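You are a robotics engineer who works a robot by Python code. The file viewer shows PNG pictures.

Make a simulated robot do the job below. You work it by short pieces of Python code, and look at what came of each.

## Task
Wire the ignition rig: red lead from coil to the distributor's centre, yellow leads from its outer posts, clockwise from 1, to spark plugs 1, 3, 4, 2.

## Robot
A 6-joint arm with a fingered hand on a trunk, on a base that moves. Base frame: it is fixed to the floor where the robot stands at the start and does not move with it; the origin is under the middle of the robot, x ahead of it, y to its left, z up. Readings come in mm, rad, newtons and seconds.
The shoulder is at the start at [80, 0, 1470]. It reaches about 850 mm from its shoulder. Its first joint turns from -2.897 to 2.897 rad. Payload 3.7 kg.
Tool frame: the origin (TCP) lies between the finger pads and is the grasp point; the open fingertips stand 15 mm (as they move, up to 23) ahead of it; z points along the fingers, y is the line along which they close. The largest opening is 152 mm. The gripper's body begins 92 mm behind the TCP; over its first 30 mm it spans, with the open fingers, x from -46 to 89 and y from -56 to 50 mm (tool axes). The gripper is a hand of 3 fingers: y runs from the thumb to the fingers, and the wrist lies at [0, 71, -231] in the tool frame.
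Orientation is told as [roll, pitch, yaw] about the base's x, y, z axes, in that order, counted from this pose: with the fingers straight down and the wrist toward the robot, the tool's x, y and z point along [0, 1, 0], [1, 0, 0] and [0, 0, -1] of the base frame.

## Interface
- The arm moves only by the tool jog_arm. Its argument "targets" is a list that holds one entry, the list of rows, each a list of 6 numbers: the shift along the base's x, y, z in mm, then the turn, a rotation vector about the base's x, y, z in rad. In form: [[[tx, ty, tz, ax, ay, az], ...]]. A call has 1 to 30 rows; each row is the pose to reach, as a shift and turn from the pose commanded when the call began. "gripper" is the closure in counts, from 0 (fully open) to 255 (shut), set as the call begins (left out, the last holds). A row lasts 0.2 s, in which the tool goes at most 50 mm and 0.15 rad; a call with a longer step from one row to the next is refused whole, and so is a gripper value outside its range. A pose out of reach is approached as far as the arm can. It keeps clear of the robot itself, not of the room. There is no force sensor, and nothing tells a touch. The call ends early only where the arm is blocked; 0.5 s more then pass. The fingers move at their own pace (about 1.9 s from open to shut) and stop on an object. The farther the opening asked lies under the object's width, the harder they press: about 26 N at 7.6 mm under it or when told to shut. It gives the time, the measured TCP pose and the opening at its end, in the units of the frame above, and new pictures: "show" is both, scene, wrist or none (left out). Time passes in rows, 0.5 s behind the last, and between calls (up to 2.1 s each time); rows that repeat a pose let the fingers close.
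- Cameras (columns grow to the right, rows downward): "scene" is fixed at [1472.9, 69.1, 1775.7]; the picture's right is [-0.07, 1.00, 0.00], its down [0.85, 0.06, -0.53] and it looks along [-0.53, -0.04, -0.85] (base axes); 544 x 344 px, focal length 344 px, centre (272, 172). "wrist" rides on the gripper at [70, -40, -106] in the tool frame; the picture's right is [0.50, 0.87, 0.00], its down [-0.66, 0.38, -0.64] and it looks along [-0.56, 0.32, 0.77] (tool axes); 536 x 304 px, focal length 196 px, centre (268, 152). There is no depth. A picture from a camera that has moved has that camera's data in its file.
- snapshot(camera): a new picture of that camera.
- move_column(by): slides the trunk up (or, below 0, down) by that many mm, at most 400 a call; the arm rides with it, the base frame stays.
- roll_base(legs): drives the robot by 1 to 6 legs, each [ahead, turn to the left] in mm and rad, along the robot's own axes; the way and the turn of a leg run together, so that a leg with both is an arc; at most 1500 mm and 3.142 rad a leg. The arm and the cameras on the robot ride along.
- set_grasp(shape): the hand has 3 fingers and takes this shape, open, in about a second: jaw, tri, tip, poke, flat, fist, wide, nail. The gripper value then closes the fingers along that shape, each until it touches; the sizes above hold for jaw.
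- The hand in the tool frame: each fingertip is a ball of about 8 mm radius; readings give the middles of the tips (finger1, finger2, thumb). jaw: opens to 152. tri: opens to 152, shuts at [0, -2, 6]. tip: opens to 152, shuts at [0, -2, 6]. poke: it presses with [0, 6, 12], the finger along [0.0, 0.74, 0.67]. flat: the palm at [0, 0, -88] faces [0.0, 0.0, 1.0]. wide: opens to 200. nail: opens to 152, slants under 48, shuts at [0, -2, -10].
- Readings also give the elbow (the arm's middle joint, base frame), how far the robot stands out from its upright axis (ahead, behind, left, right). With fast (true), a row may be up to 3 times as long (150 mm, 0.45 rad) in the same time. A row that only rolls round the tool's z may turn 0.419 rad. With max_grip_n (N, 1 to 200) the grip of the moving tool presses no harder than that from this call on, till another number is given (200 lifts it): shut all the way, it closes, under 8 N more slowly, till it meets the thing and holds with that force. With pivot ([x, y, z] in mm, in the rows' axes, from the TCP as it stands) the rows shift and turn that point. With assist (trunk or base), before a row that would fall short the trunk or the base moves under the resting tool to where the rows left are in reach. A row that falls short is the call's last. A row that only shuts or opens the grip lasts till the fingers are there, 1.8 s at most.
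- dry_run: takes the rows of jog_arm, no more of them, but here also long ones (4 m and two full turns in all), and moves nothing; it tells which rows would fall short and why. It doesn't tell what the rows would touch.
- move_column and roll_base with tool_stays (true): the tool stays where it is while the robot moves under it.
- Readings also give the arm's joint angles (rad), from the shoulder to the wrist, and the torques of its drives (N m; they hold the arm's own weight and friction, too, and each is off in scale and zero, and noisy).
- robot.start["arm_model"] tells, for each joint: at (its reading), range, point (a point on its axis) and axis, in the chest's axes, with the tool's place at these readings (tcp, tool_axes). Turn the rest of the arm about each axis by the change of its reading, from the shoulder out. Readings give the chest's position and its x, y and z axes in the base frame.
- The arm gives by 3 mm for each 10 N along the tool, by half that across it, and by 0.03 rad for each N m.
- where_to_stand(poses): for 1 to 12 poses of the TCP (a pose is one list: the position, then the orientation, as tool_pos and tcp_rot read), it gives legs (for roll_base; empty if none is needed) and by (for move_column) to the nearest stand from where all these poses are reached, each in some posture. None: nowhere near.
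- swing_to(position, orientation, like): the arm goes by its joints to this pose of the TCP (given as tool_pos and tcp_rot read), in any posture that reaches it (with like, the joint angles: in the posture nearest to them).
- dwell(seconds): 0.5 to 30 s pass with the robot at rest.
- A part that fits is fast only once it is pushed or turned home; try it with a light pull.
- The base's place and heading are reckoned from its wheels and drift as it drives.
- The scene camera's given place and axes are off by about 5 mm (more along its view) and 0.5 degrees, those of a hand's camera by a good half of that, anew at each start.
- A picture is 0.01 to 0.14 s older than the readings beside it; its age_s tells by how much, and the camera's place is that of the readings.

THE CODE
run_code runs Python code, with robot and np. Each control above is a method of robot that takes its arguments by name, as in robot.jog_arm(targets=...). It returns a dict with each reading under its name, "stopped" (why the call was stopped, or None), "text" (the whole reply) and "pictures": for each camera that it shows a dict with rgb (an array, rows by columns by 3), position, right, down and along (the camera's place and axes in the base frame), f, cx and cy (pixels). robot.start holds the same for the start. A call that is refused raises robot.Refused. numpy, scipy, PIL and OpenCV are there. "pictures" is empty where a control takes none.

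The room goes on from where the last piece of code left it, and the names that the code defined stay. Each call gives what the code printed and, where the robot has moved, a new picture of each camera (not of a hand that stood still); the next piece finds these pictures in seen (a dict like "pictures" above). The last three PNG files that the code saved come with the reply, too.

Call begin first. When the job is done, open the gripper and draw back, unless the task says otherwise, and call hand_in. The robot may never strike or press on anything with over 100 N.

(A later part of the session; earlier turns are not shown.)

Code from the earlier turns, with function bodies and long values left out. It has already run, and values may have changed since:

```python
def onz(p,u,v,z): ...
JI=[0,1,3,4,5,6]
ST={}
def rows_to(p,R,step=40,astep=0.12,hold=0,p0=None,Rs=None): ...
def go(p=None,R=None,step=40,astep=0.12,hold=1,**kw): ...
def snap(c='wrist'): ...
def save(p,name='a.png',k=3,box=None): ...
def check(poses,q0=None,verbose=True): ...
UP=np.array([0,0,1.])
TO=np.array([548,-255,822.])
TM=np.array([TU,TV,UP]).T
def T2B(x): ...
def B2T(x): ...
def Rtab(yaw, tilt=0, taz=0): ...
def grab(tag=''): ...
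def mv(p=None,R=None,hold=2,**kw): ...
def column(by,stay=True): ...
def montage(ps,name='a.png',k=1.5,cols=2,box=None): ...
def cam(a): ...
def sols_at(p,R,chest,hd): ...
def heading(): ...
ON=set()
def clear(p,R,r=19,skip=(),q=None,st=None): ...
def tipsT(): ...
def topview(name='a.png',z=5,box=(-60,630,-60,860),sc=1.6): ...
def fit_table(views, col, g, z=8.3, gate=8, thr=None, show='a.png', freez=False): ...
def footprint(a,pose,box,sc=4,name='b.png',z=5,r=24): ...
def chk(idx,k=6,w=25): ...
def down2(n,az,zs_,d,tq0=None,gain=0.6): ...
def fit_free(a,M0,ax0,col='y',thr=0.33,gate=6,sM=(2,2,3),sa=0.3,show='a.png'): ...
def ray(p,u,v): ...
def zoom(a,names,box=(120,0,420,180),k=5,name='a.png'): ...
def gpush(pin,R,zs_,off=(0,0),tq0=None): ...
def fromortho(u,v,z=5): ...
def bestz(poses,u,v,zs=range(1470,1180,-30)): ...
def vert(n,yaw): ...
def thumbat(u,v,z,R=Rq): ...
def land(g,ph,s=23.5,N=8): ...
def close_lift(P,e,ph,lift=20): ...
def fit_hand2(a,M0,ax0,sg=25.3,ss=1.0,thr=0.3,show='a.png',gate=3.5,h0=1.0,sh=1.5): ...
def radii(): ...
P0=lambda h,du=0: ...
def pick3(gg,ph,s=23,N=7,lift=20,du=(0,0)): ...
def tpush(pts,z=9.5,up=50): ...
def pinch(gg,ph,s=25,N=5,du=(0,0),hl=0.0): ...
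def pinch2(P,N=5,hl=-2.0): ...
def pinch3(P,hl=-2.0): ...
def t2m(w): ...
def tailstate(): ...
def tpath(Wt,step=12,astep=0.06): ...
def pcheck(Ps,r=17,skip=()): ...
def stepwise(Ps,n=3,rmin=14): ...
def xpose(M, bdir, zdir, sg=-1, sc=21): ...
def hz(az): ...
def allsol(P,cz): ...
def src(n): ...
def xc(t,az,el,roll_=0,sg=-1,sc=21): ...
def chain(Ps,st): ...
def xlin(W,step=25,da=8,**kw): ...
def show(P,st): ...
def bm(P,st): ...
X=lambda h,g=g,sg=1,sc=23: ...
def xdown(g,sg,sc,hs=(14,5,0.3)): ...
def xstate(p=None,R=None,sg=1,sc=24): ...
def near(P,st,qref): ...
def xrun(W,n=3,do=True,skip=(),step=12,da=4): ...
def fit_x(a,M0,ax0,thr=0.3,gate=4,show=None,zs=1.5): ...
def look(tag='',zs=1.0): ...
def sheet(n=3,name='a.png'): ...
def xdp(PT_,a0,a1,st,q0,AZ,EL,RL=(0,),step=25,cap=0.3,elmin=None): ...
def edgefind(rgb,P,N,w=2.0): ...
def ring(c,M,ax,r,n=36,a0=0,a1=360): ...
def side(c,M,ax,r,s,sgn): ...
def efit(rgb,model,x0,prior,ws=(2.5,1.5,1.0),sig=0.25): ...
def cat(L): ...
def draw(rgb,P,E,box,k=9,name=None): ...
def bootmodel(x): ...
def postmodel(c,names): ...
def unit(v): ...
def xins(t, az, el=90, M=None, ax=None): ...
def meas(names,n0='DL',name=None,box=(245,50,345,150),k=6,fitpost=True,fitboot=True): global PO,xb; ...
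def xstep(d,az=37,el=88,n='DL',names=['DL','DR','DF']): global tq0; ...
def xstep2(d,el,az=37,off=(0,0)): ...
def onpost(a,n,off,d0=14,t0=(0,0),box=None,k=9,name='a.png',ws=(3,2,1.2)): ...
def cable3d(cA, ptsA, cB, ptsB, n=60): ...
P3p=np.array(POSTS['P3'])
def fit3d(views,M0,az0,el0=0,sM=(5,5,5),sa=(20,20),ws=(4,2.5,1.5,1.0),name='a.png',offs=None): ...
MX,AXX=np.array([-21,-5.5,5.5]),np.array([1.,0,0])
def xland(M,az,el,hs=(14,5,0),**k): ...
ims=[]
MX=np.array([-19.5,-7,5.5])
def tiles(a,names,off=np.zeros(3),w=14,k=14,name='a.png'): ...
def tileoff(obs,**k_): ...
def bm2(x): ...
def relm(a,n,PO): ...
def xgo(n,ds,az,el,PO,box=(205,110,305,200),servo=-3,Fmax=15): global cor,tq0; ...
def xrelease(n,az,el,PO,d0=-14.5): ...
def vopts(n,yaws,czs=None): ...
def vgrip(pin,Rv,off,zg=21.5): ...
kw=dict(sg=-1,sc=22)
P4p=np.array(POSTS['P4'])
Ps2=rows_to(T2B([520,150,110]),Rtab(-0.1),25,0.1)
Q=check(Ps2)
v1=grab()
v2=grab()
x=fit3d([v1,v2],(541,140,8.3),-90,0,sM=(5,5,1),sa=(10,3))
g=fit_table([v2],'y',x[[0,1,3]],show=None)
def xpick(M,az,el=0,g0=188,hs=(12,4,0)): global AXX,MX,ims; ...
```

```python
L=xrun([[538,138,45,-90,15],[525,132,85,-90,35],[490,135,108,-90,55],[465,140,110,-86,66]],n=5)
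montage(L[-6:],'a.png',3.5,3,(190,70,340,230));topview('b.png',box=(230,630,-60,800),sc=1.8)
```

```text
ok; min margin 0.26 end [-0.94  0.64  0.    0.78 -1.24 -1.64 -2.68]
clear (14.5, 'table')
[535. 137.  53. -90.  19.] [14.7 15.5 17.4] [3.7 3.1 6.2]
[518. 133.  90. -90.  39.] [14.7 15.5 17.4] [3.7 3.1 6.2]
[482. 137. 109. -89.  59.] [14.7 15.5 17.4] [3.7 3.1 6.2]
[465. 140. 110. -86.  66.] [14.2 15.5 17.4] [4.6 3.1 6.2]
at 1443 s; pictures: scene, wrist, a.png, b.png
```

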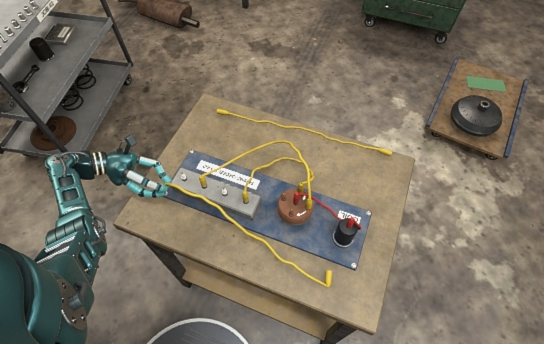

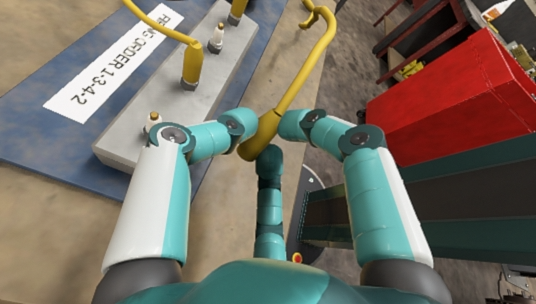

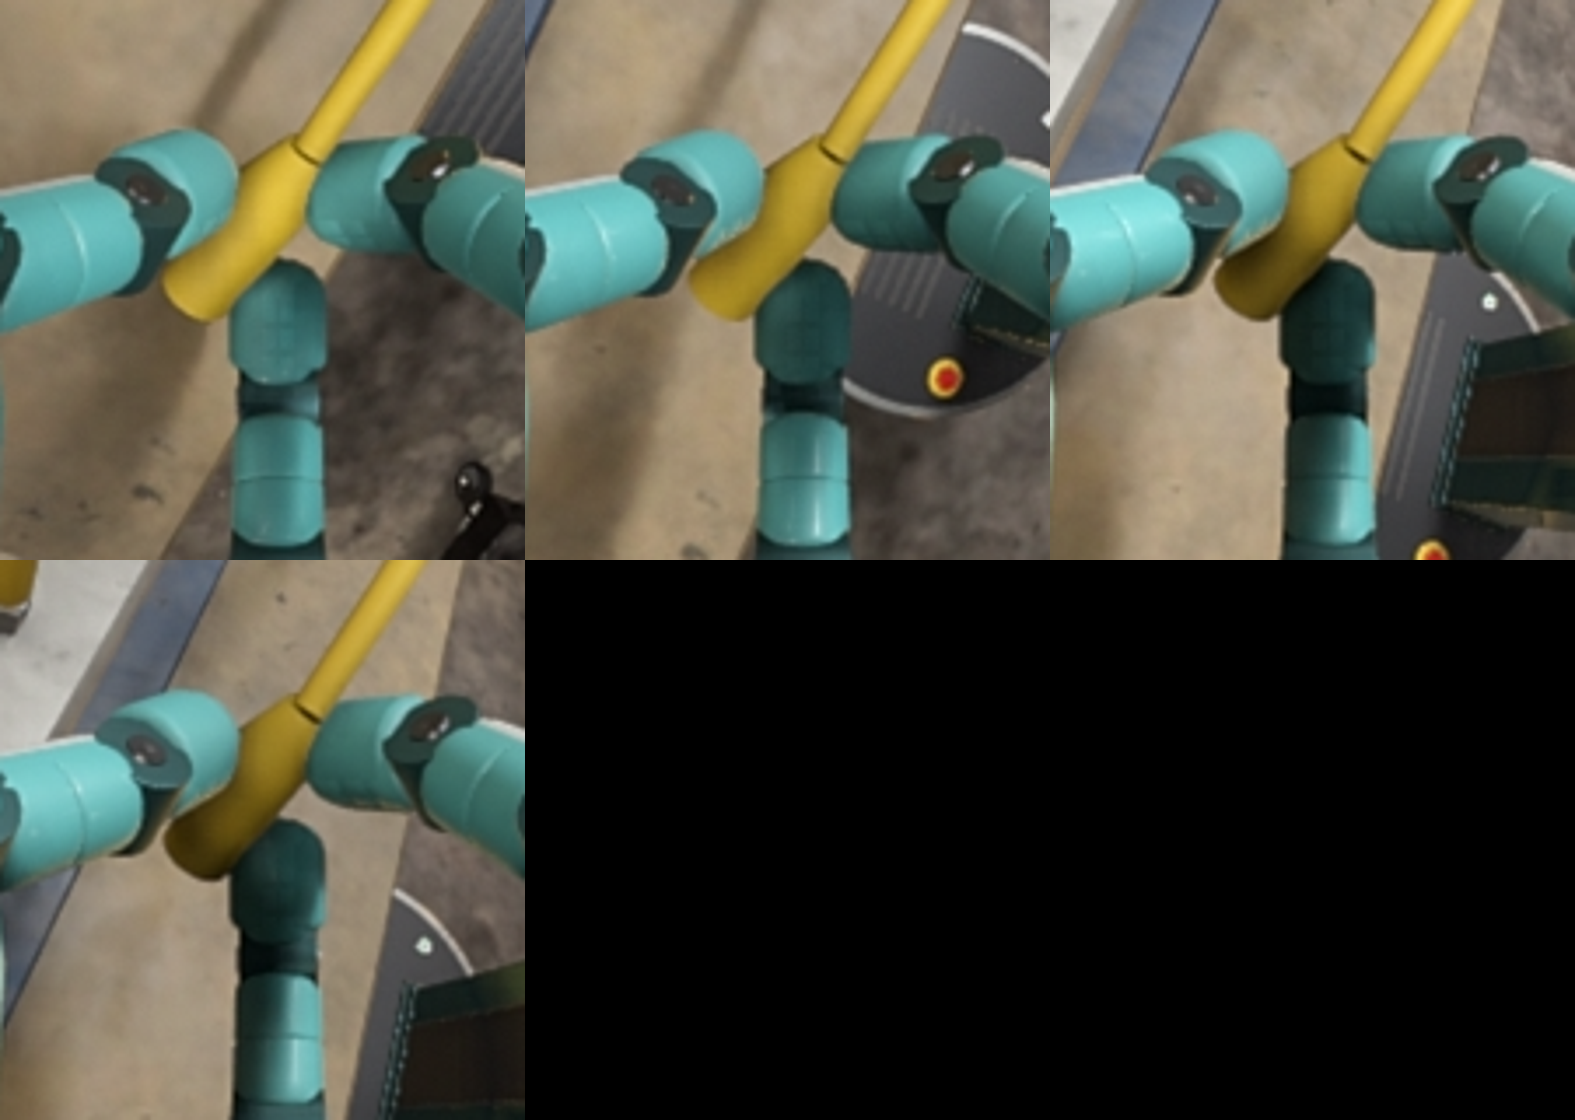

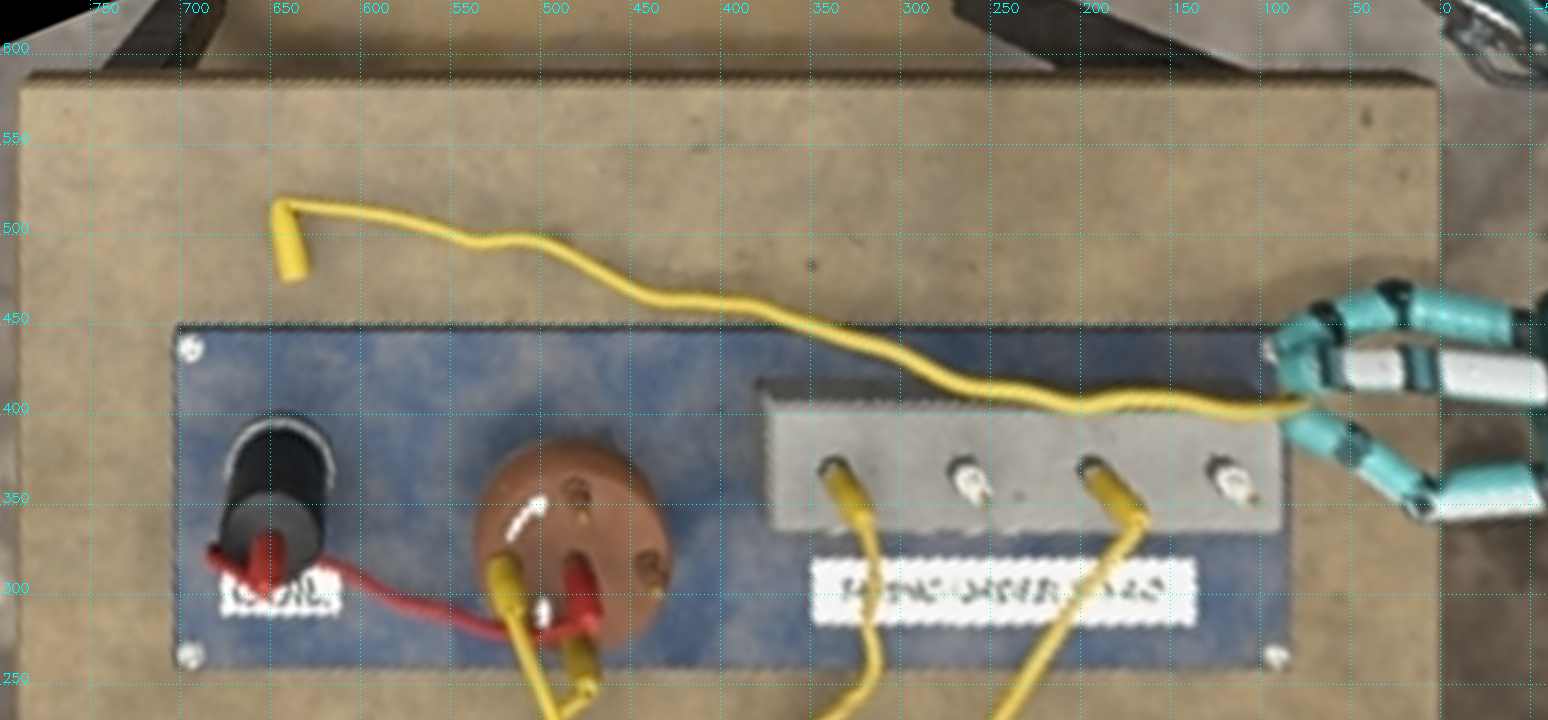

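```python
L=xrun([[437,143,110,-78,76],[415,142,110,-64,85],[*(P4p+[5,-4,22]),-47,88]],n=6);go(hold=2)
a=grab();tiles(a,['P4','P2'],np.array([1.5,1.5,0.3]),k=16,name='b.png');print(ST['q'],(ST['p']-ST['cp'])@TM)
xb,sd,P,E,rms=efit(a['rgb'],bm2,np.array([-21.9,-7.4,5.0,0.06,0]),np.array([2,1.5,0.7,0.08,0.05]));print(xb,sd,rms,ST['r']['fingertips'])
draw(a['rgb'],P,E,(215,95,300,185),10,'a.png')
```

```text
ok; min margin 0.20 end [-0.93  0.34  0.    0.94 -1.7  -1.06 -2.81]
clear (17.9, 'P4')
[428. 143. 110. -72.  80.] [14.4 15.5 17.4] [4.3 3.1 6.2]
[401. 141. 108. -54.  87.] [15.5 15.5 17.4] [5.5 3.1 6.2]
[392. 141. 106. -47.  88.] [15.5 15.8 17.4] [5.5 5.1 6.2]
[-0.93  0.32  0.    0.99 -1.69 -1.05 -2.83] [-0.95 -0.46  0.63]
[-23.58  -7.9    5.02   0.12   0.12] [0.45 0.23 0.36 0.01 0.02] 0.19781949435558674 [[13.2, 8.1, 5.5], [-13.8, 7.7, 5.1], [-0.3, -17.4, 6.2]]
at 1450 s; pictures: scene, wrist, b.png, a.png
```

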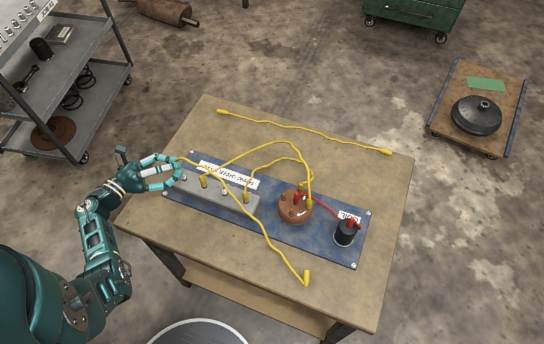

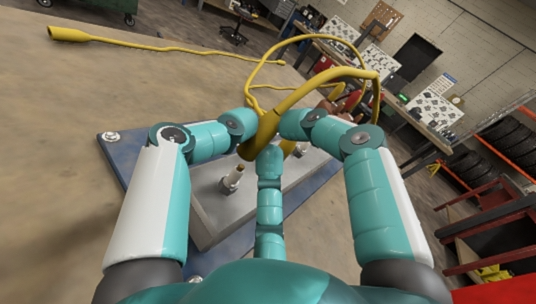

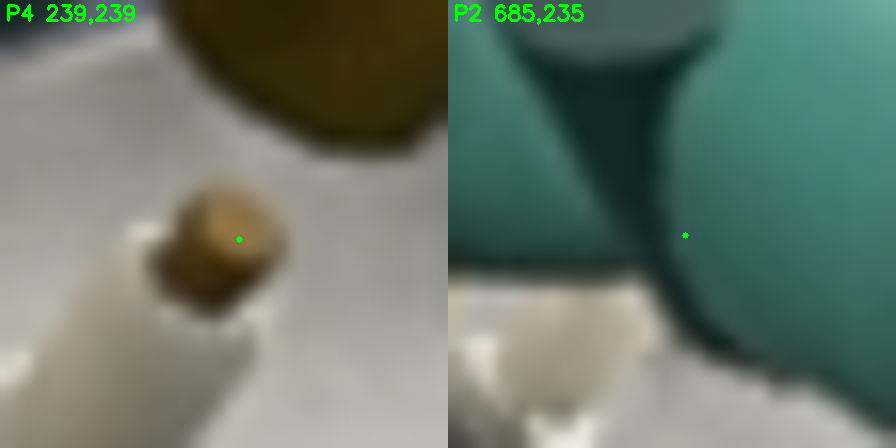

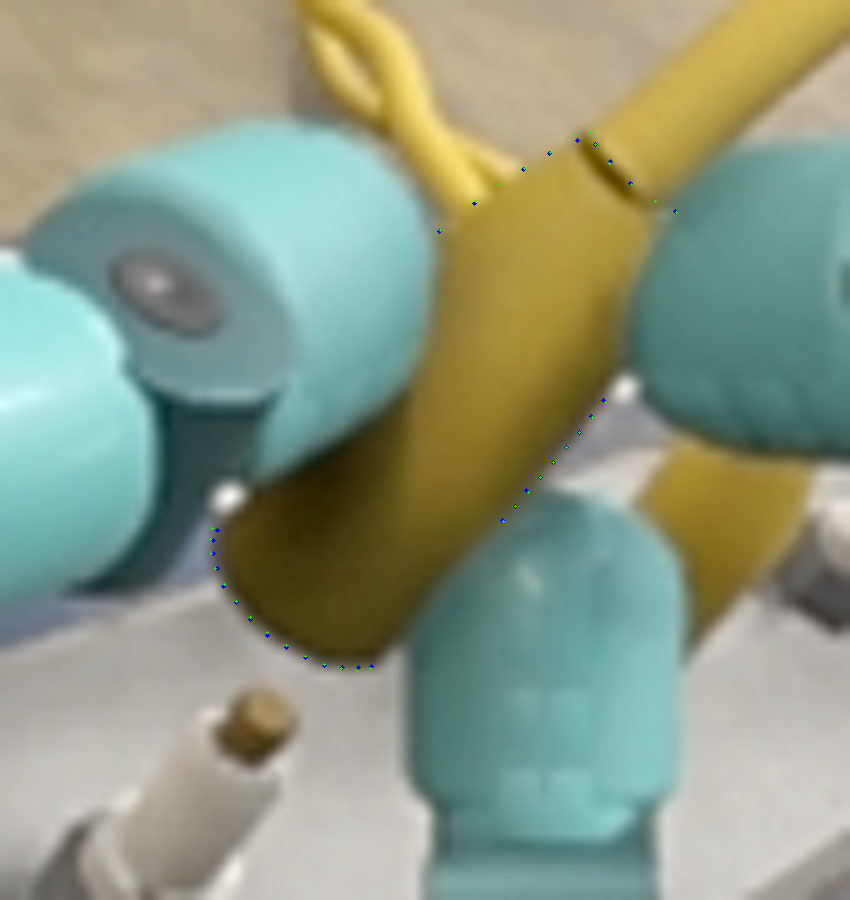

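```python
o1=tileoff({'P4':(234,228)},sd=(3,3,0.8));HM=np.array([-23.4,-7.9,4.9]);HA=unit([1,0.11,0.08])
mv(*xins(P4p+o1+[0,0,14],-46,88),hold=3,step=5,astep=0.04);a=grab();tiles(a,['P4','P2'],o1,k=16,name='b.png');print((ST['p']-ST['cp'])@TM,ST['q'])
xb,sd,P,E,rms=efit(a['rgb'],bm2,np.r_[HM,0.11,0.08],np.array([2,1.5,0.7,0.08,0.05]));print(xb,sd,rms)
print([near(xins(P4p+o1+[0,0,d],-46,88),(ST['chest'],heading()),ST['q'])[0] for d in (0,-10,-22)],[clear(*xins(P4p+o1+[0,0,d],-46,88),15,skip=('P4',)) for d in (0,-10,-15)])
```

```text
offset [0.68 1.85 0.1 ] +- [0.43 0.79 0.77] res px [-0.02  0.01]
[-0.33  0.63  0.52] [-0.91  0.32  0.    0.92 -1.72 -1.03 -2.89]
[-23.81  -7.92   5.4    0.13   0.12] [0.45 0.25 0.39 0.01 0.02] 0.26471802818339885
[np.float64(0.2210190173719191), np.float64(0.30136139513165183), np.float64(0.43062101270069775)] [(16.3, 'block', 17), (7.9, 'block', 16), (3.3, 'block', 16)]
at 1452 s; pictures: scene, wrist, b.png
```

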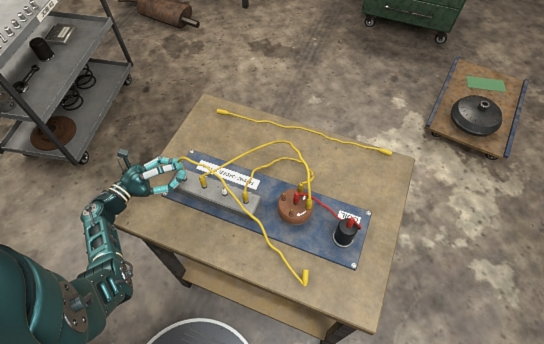

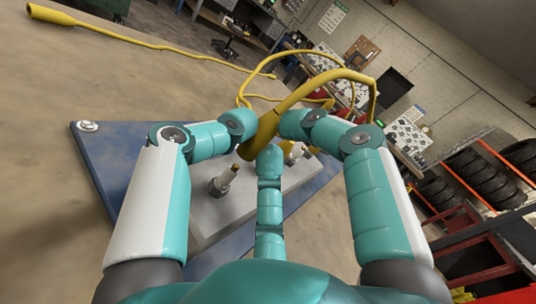

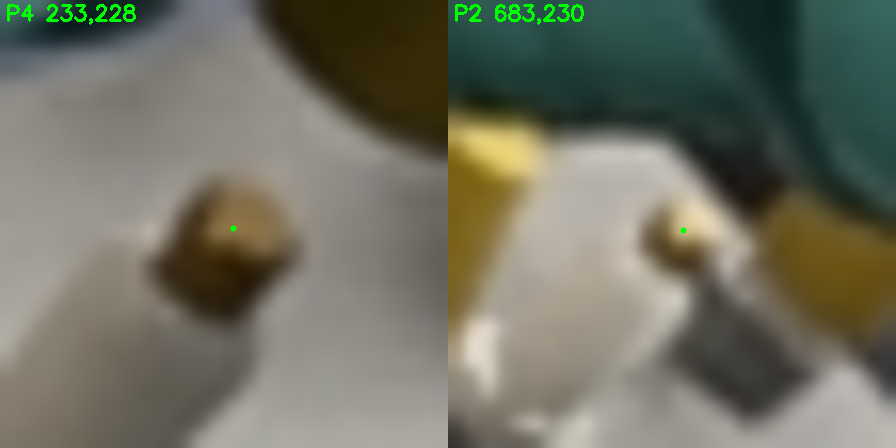

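```python
PO=(tileoff({'P4':(244,225),'P2':(692,224)})+o1)/2;print(PO)
HM=np.array([-23.5,-7.9,5.0]);HA=unit([1,0.12,0.09]);cor=np.array([0.2,-0.3,0]);tq0=None
xgo('P4',[7,3,0,-3,-6,-9],-46,88,PO,Fmax=8)
```

```text
offset [0.98 1.82 0.85] +- [0.52 1.2  0.96] res px [-0.02 -0.04 -0.    0.08]
[0.83 1.83 0.48]
d 7 rel [ 1.  -0.9  8.3] err [ 1.1 -0.   0.6] F [0. 0. 0.] [15.5 15.8 17.4]
d 3 rel [ 0.4 -0.2  3.7] err [1.6 0.5 0.4] F [ 0.7 -0.3 -0.1] [15.5 15.8 17.4]
d 0 rel [-1.4  0.1  0.5] err [-0.   0.5 -0. ] F [ 0.3 -0.3 -0.1] [15.5 16.1 17.5]
d -3 rel [-0.1  0.3 -1.4] err [-0.1  1.5  1.6] F [ 0.2 -0.3 -0.1] [15.5 15.7 17.5]
d -6 rel [-1.6  0.4 -5.3] err [-1.4  1.2  0.6] F [-0.3 -0.1 -0.1] [15.5 15.7 17.3]
d -9 rel [-0.3  0.5 -6.9] err [0.5 1.1 1.4] F [-0.5  0.1  1.2] [15.5 15.7 16.7]
at 1462 s; pictures: scene, wrist, a.png
```

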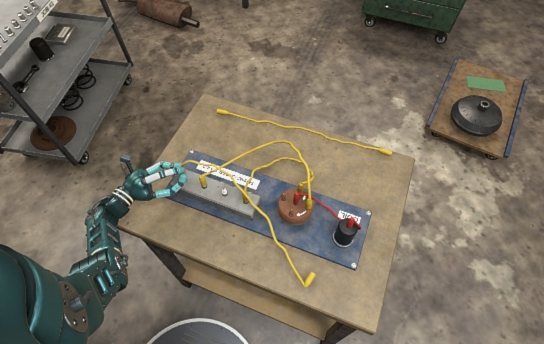

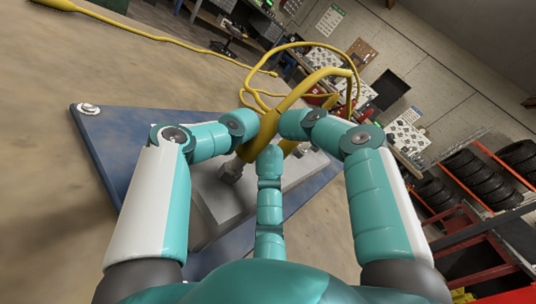

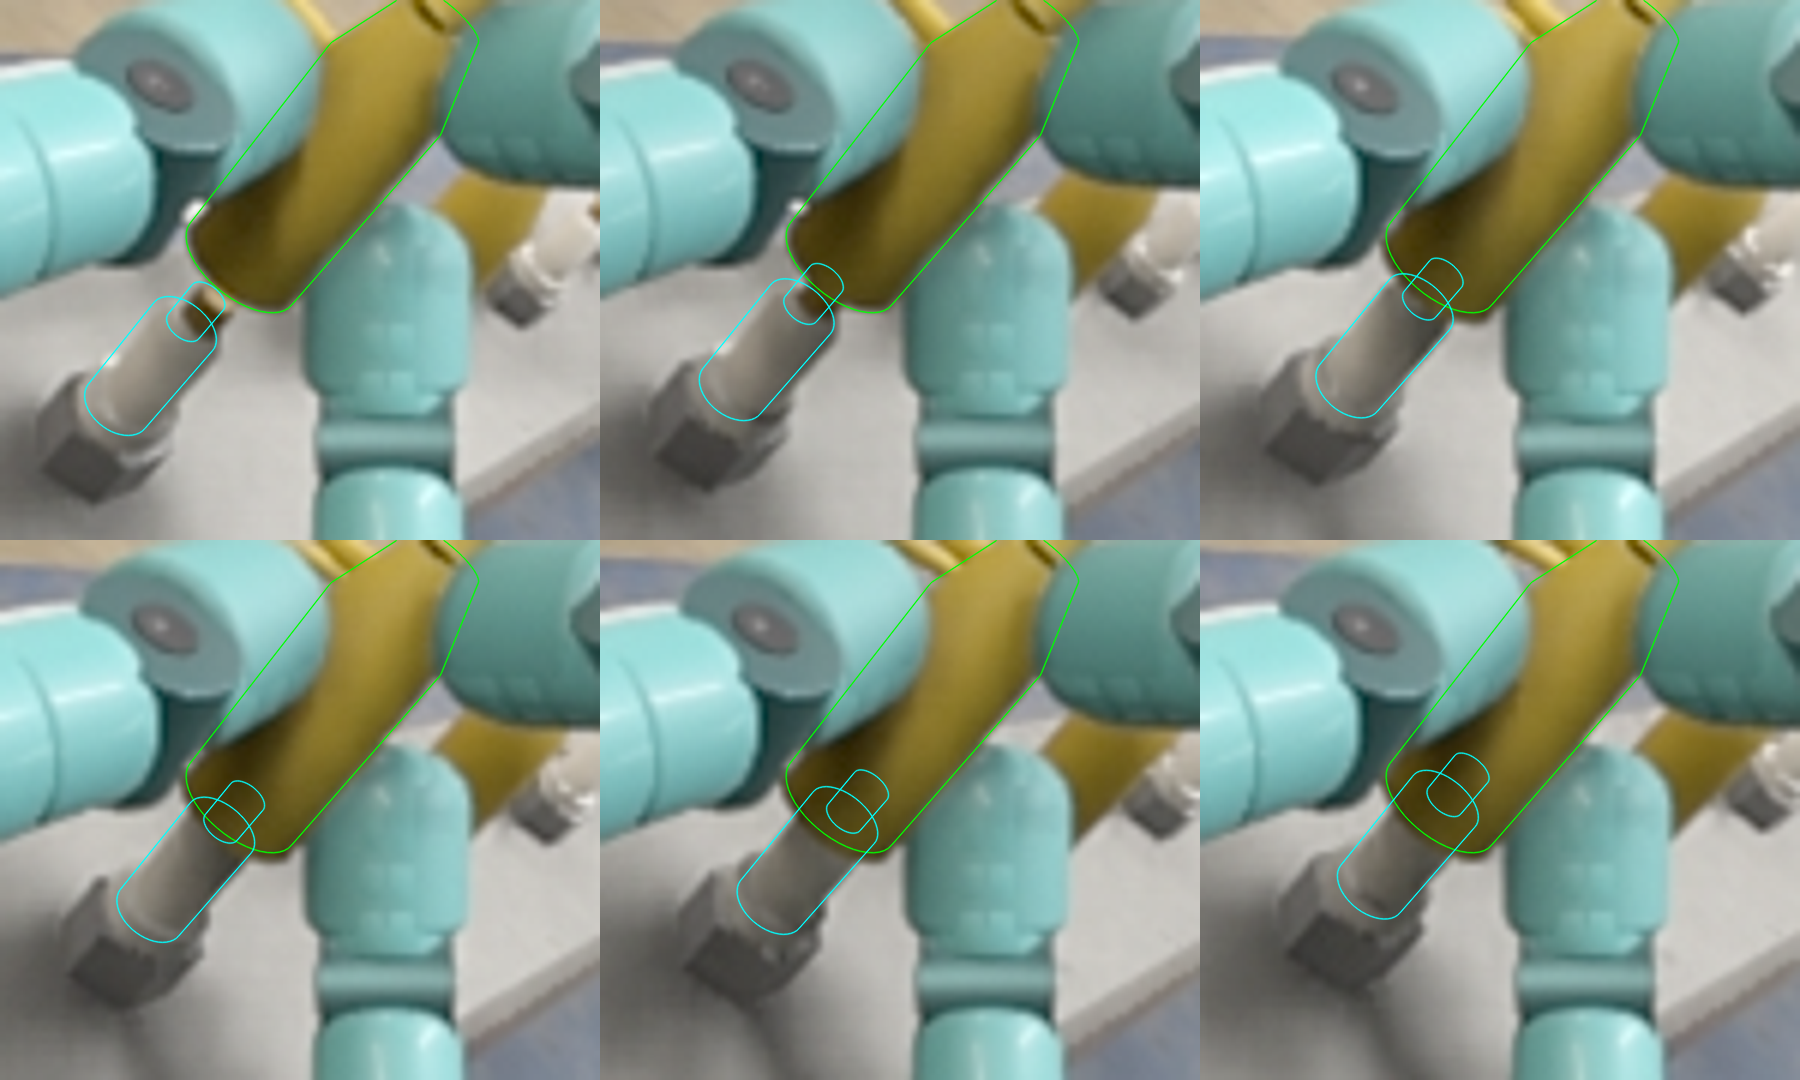

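```python
xgo('P4',[-12,-15,-18,-21,-23],-46,88,PO,Fmax=10.5)
```

```text
d -12 rel [-0.4  1.4 -9.2] err [-0.4  2.1  2.6] F [ 0.4 -0.2  4. ] [15.5 16.5 16.7]
d -15 rel [-0.9  1.1 -9.8] err [-1.1  1.7  5.6] F [-0.6  0.1  6.1] [15.5 15.3 16.7]
d -18 rel [ -0.6   0.5 -11.8] err [-0.3  0.9  6.3] F [-0.5  0.5  9.3] [15.5 15.4 16.7]
d -21 rel [  0.   -0.1 -13.3] err [-0.1  0.1  8.4] F [-0.3  0.3 11.8] [16.1 15.4 16.7]
at 1469 s; pictures: scene, wrist, a.png
```

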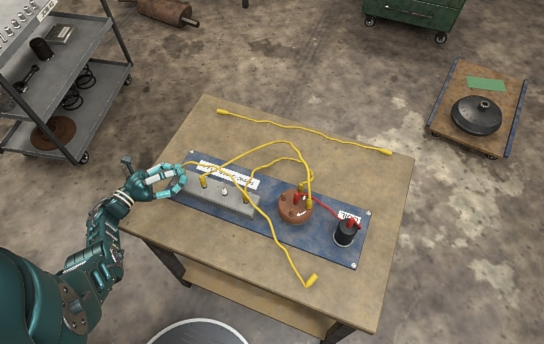

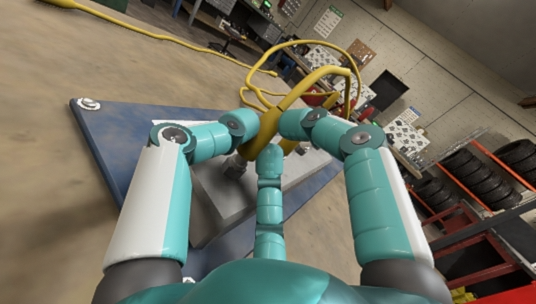

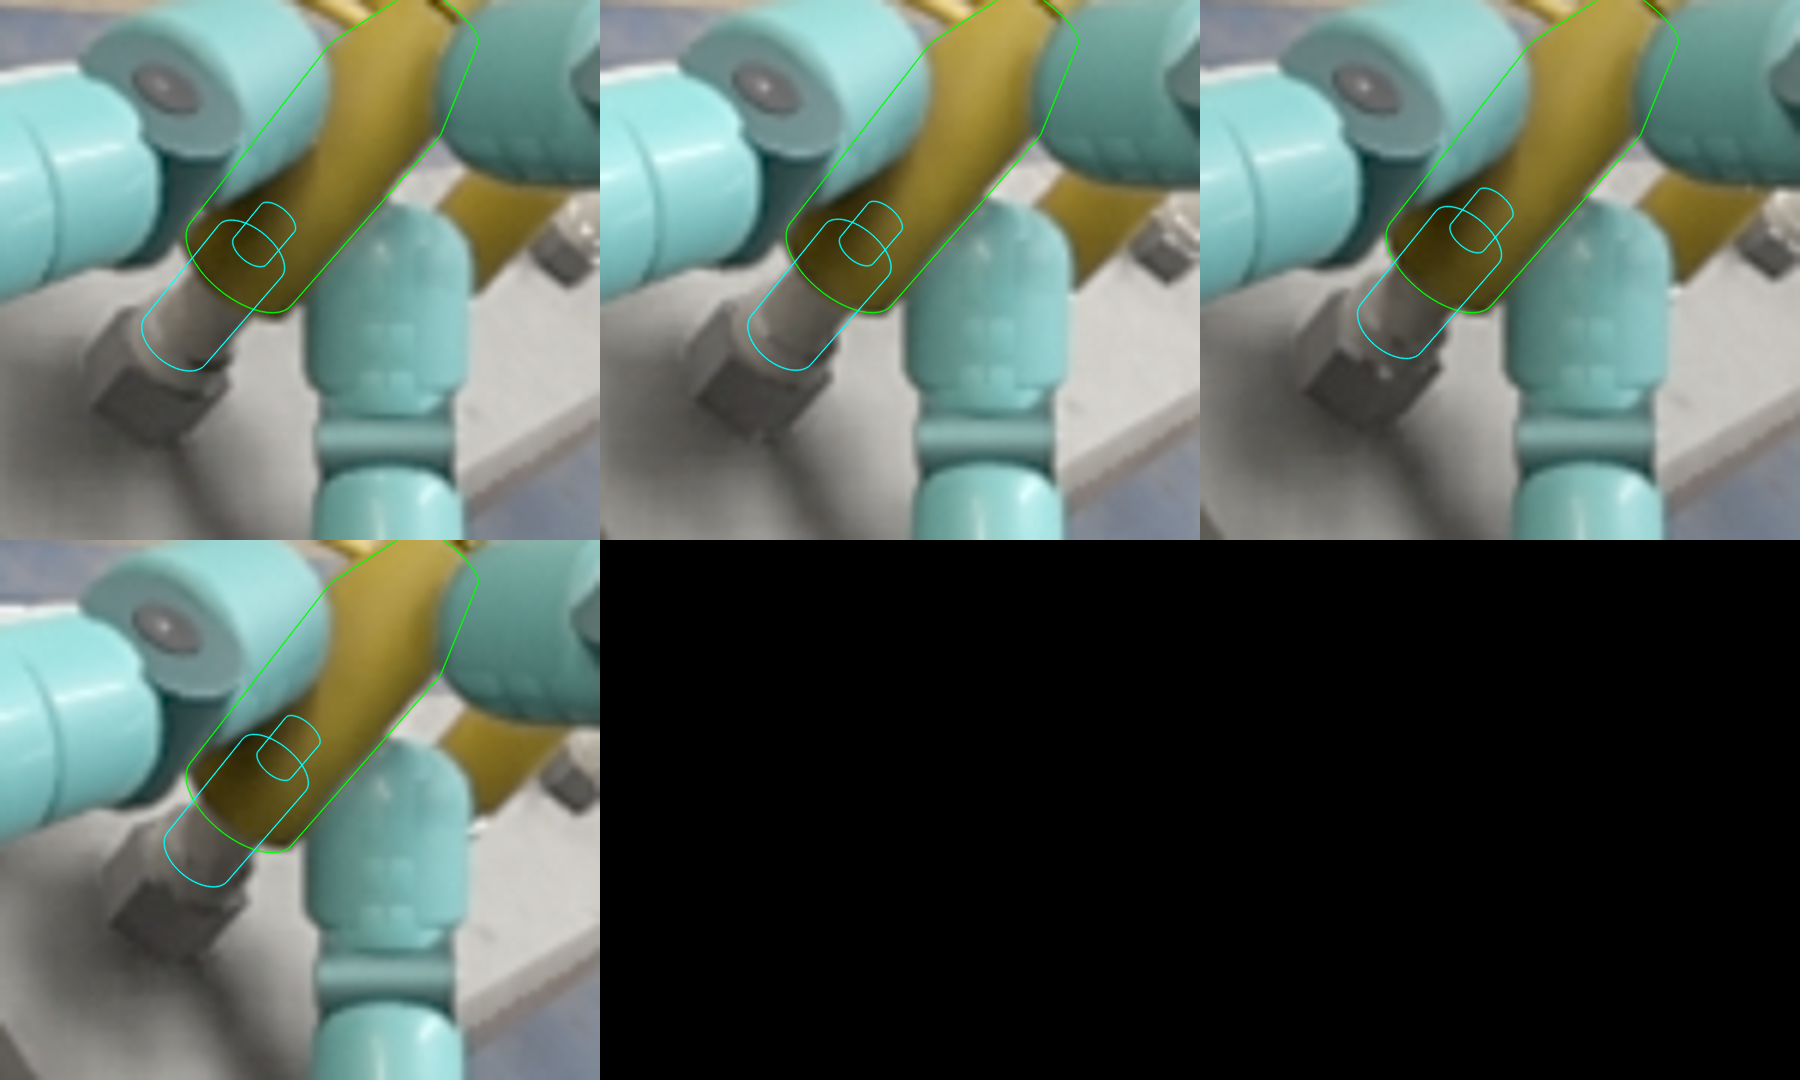

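```python
xgo('P4',[-23,-25,-27],-46,88,PO,Fmax=15)
```

```text
d -23 rel [  1.5   0.2 -14.1] err [1.5 0.2 8.5] F [-0.3  0.8 14.1] [16.1 15.2 16.7]
no IK at 0 [ 922.6  -195.04  905.34]
Traceback (most recent call last):
  File "code289", line 1, in <module>
    xgo('P4',[-23,-25,-27],-46,88,PO,Fmax=15)
    ~~~^^^^^^^^^^^^^^^^^^^^^^^^^^^^^^^^^^^^^^
  File "code271", line 11, in xgo
    mv(*xins(np.array(POSTS[n])+PO+cor+[0,0,d],az,el),hold=2,step=3,astep=0.03);a=grab();c=cam(a)
    ~~^^^^^^^^^^^^^^^^^^^^^^^^^^^^^^^^^^^^^^^^^^^^^^^^^^^^^^^^^^^^^^^^^^^^^^^^^
  File "code12", line 11, in mv
    check(poses);raise Exception('path not ok')
                 ^^^^^^^^^^^^^^^^^^^^^^^^^^^^^^
Exception: path not ok
at 1470 s; pictures: scene, wrist
```

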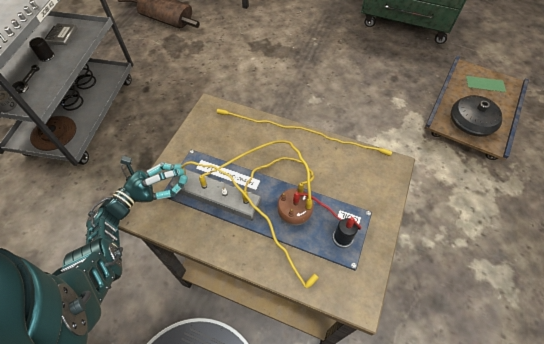

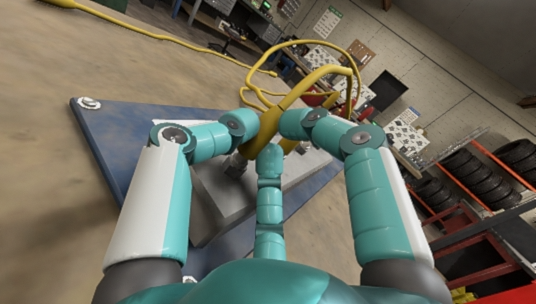

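```python
xrelease('P4',-46,88,PO,d0=-15);save(snap('scene'),'b.png',5,(80,110,400,320));print(ST['q'])
```

```text
[-0.55  0.08  3.15]
[17.5 20.1 18.9]
[22.3 23.  24.2]
[-0.99  0.35  0.    0.85 -1.72 -1.11 -2.88]
at 1479 s; pictures: scene, wrist, a.png, b.png
```

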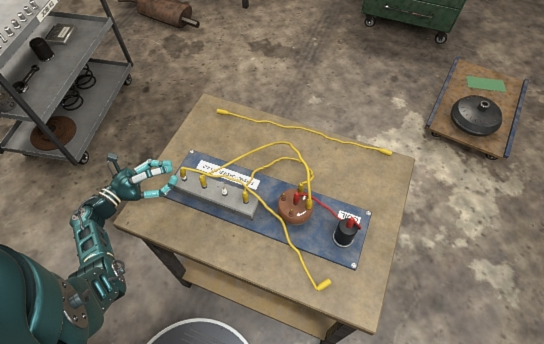

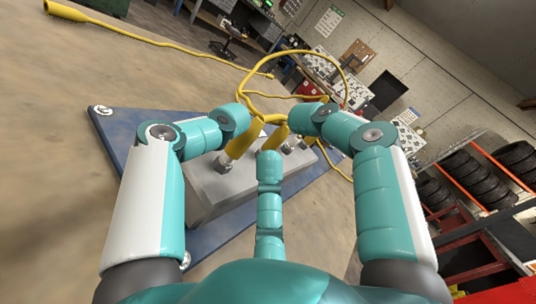

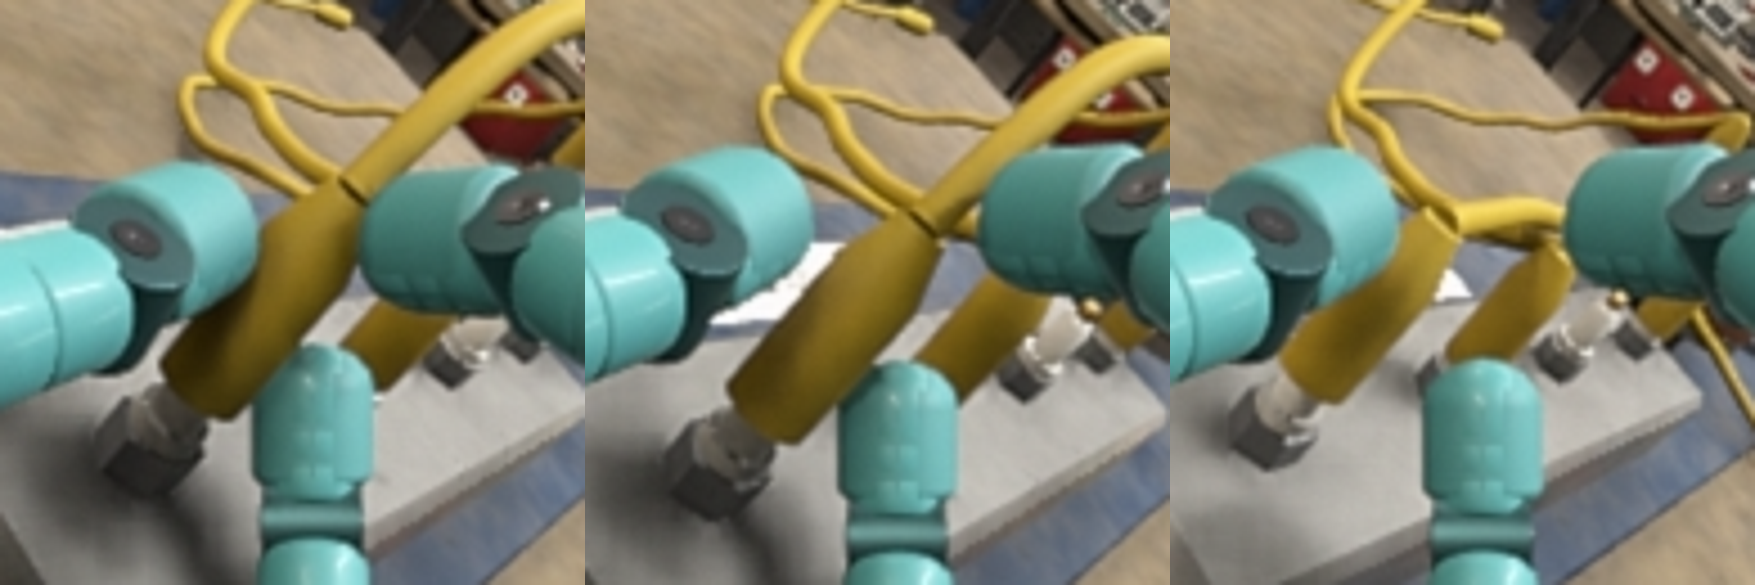

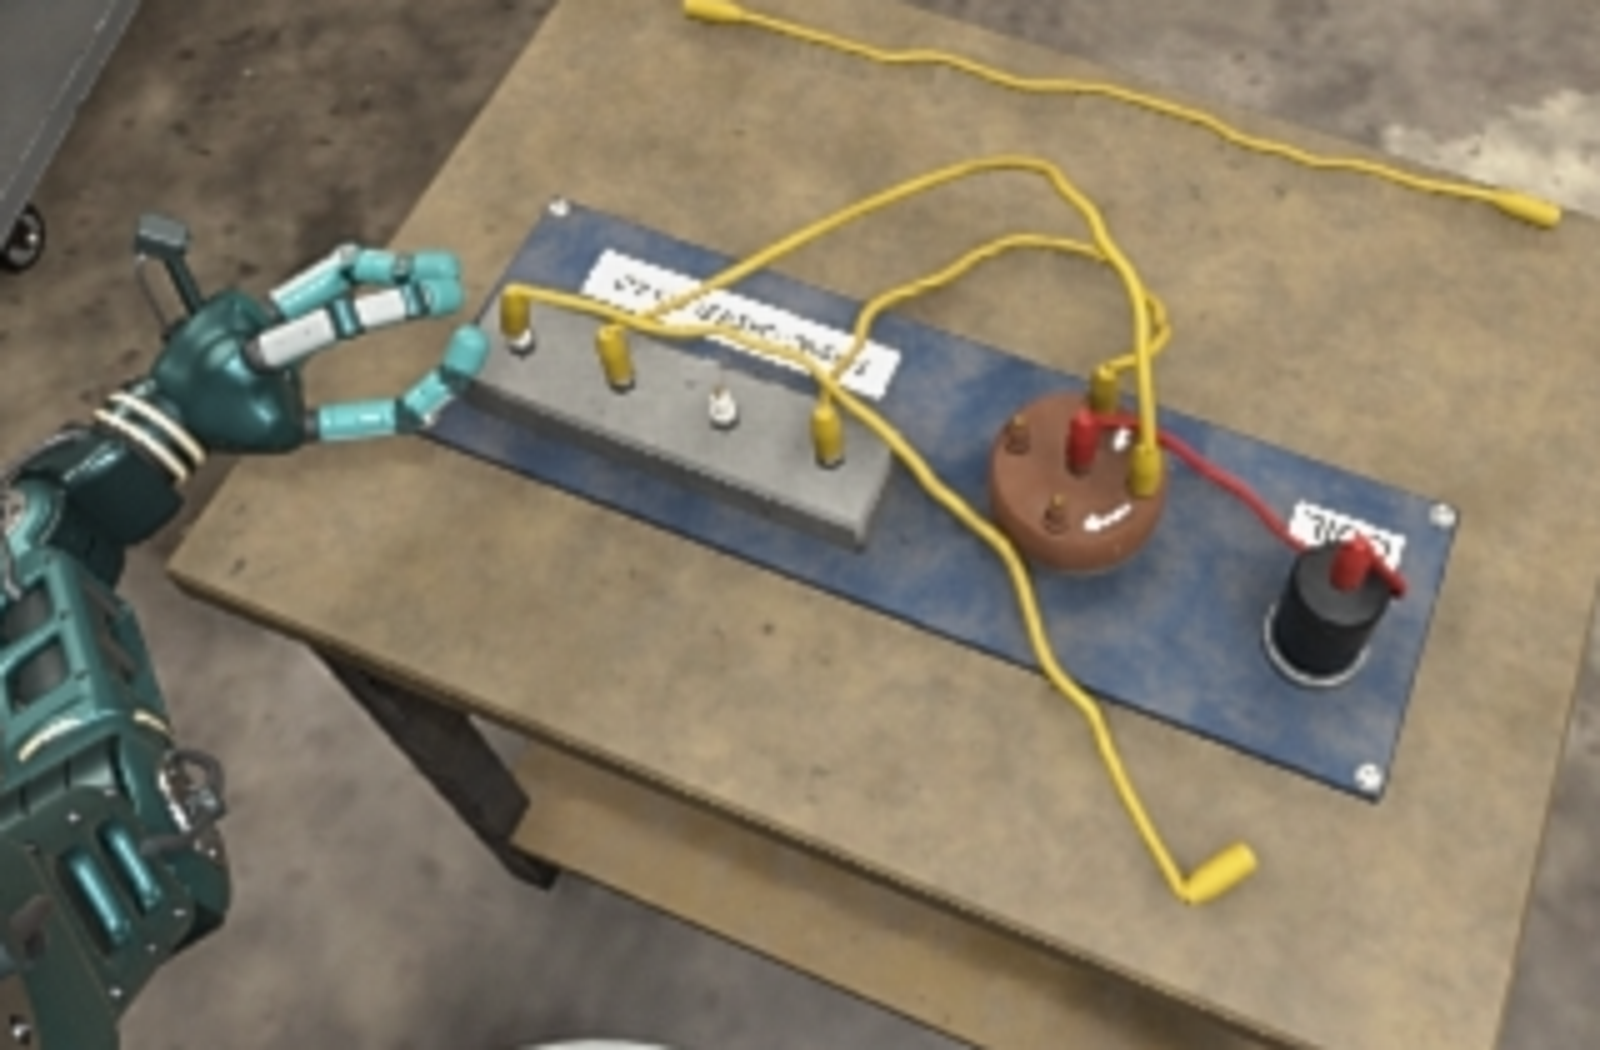

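```python
ON.add('P4');column(55,stay=False);Rv=Rtab(-0.55)
vopts('P4',(-0.55,))
Ps2=rows_to(T2B(P4p+[8,-10,85]),Rv,20,0.08);Q=check(Ps2)
if Q:
    cl=min(clear(p,R,28,q=q) for (p,R),q in zip(Ps2,Q));print(cl)
    if cl[0]>20:
        mv(T2B(P4p+[8,-10,85]),Rv,gripper=188,step=20,astep=0.08,hold=0)
        mv(T2B(P4p+[0,0,58]),Rv,hold=3,step=15);a=grab();save(a,'b.png',5,(170,20,370,200));zoom(a,['P4','P3','P2'],box=(140,0,380,200),k=5);print((ST['p']-ST['cp'])@TM)
```

```text
yaw -0.55 (29.0, 'block', 0) [(np.float64(1428.8), [(np.float64(0.66), [-0.6, -1.4, -2.0]), (np.float64(0.42), [-0.6, -1.6, -2.2])])]
ok; min margin 0.16 end [-0.54  0.5   0.    1.5  -0.61 -1.62 -2.2 ]
(38.0, 'P4', 12)
P4 [651. 506.]
P3 [642.  44.]
P2 [ 625. -869.]
[0.   0.27 0.21]
at 1487 s; pictures: scene, wrist, b.png, a.png
```

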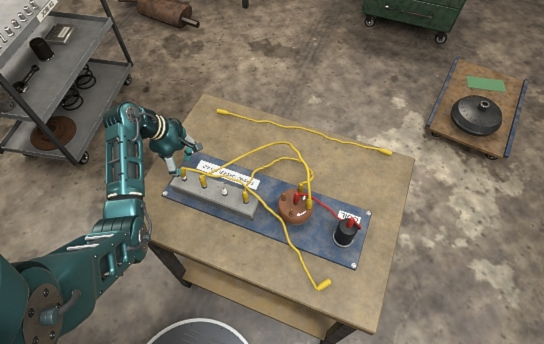

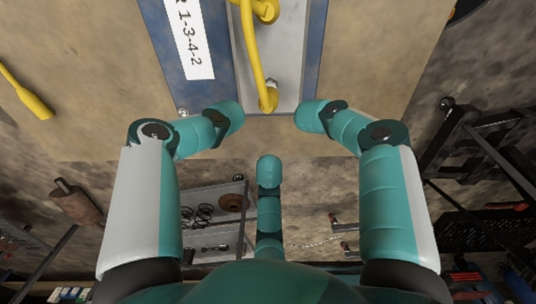

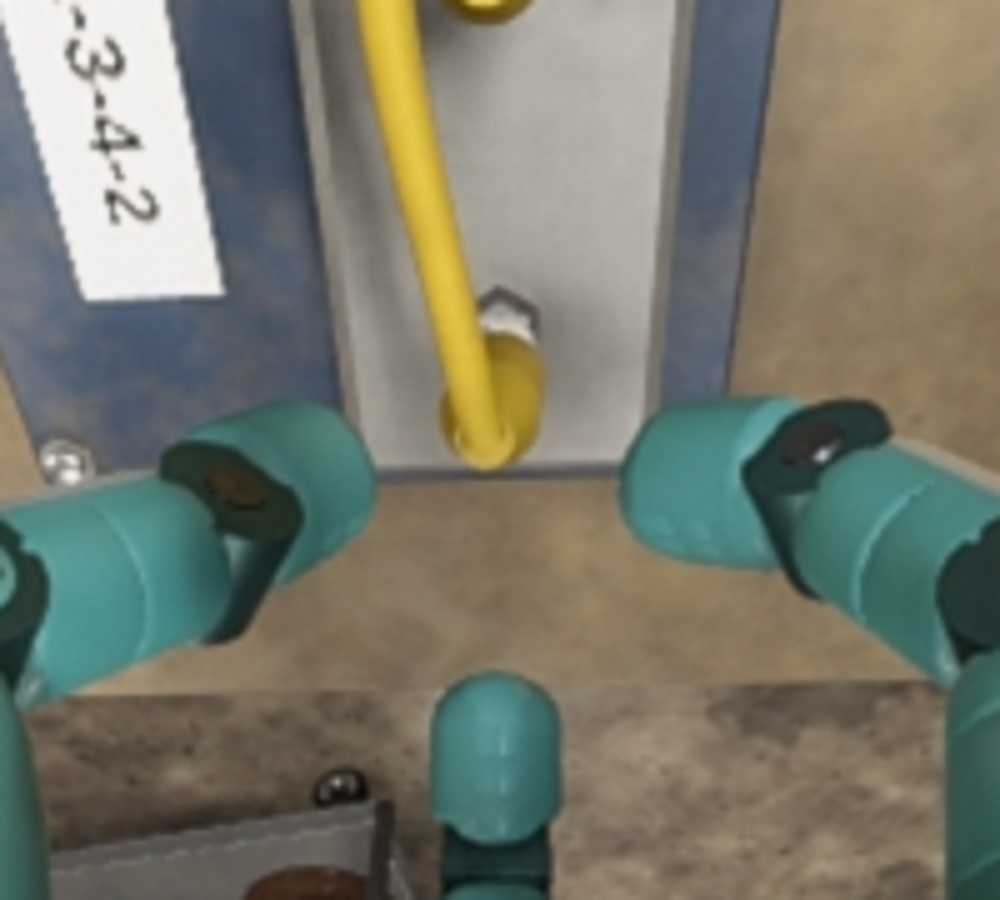

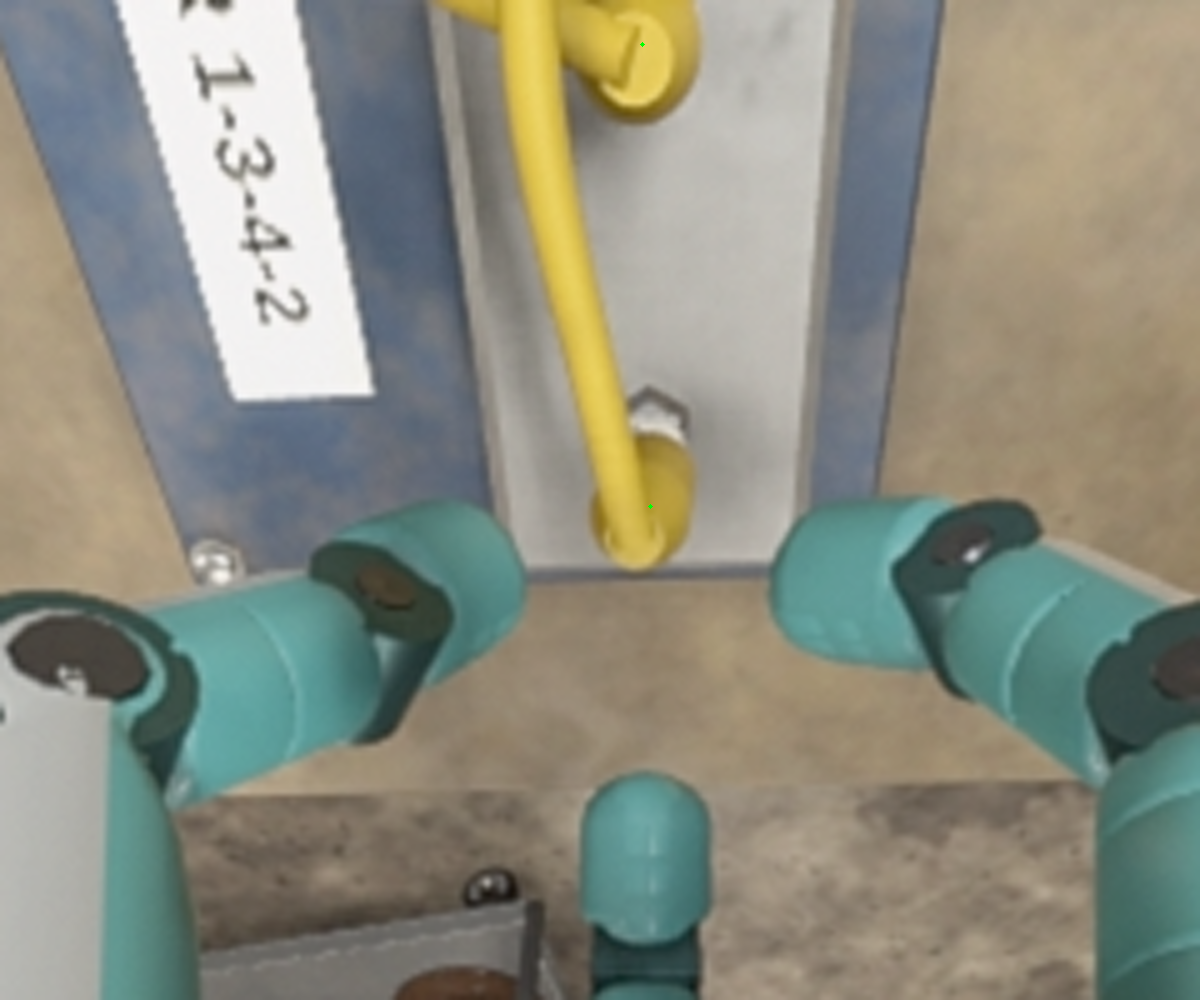

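```python
c=cam(a);o=B2T(onz(c,632/5+140,60/5,TO[2]+84+19+1.5))-P3p;print('P3 tail off',o)
pin=P4p+[o[0],o[1],0]
t=B2T(onz(c,634/5+140,540/5,TO[2]+84+30))-pin;print('tail',t)
vgrip(pin,Rv,t[:2]*0.6,zg=23)
```

```text
P3 tail off [-1.25 -0.05 20.5 ]
tail [-1.4   9.06 30.  ]
[-1.06 -0.99  0.71]
[16.  13.7 13.1] [[ 13.   12.   15.4]
 [ -2.   -8.9  17.2]
 [-12.9  11.2  17.5]]
at 1493 s; pictures: scene, wrist, b.png
```

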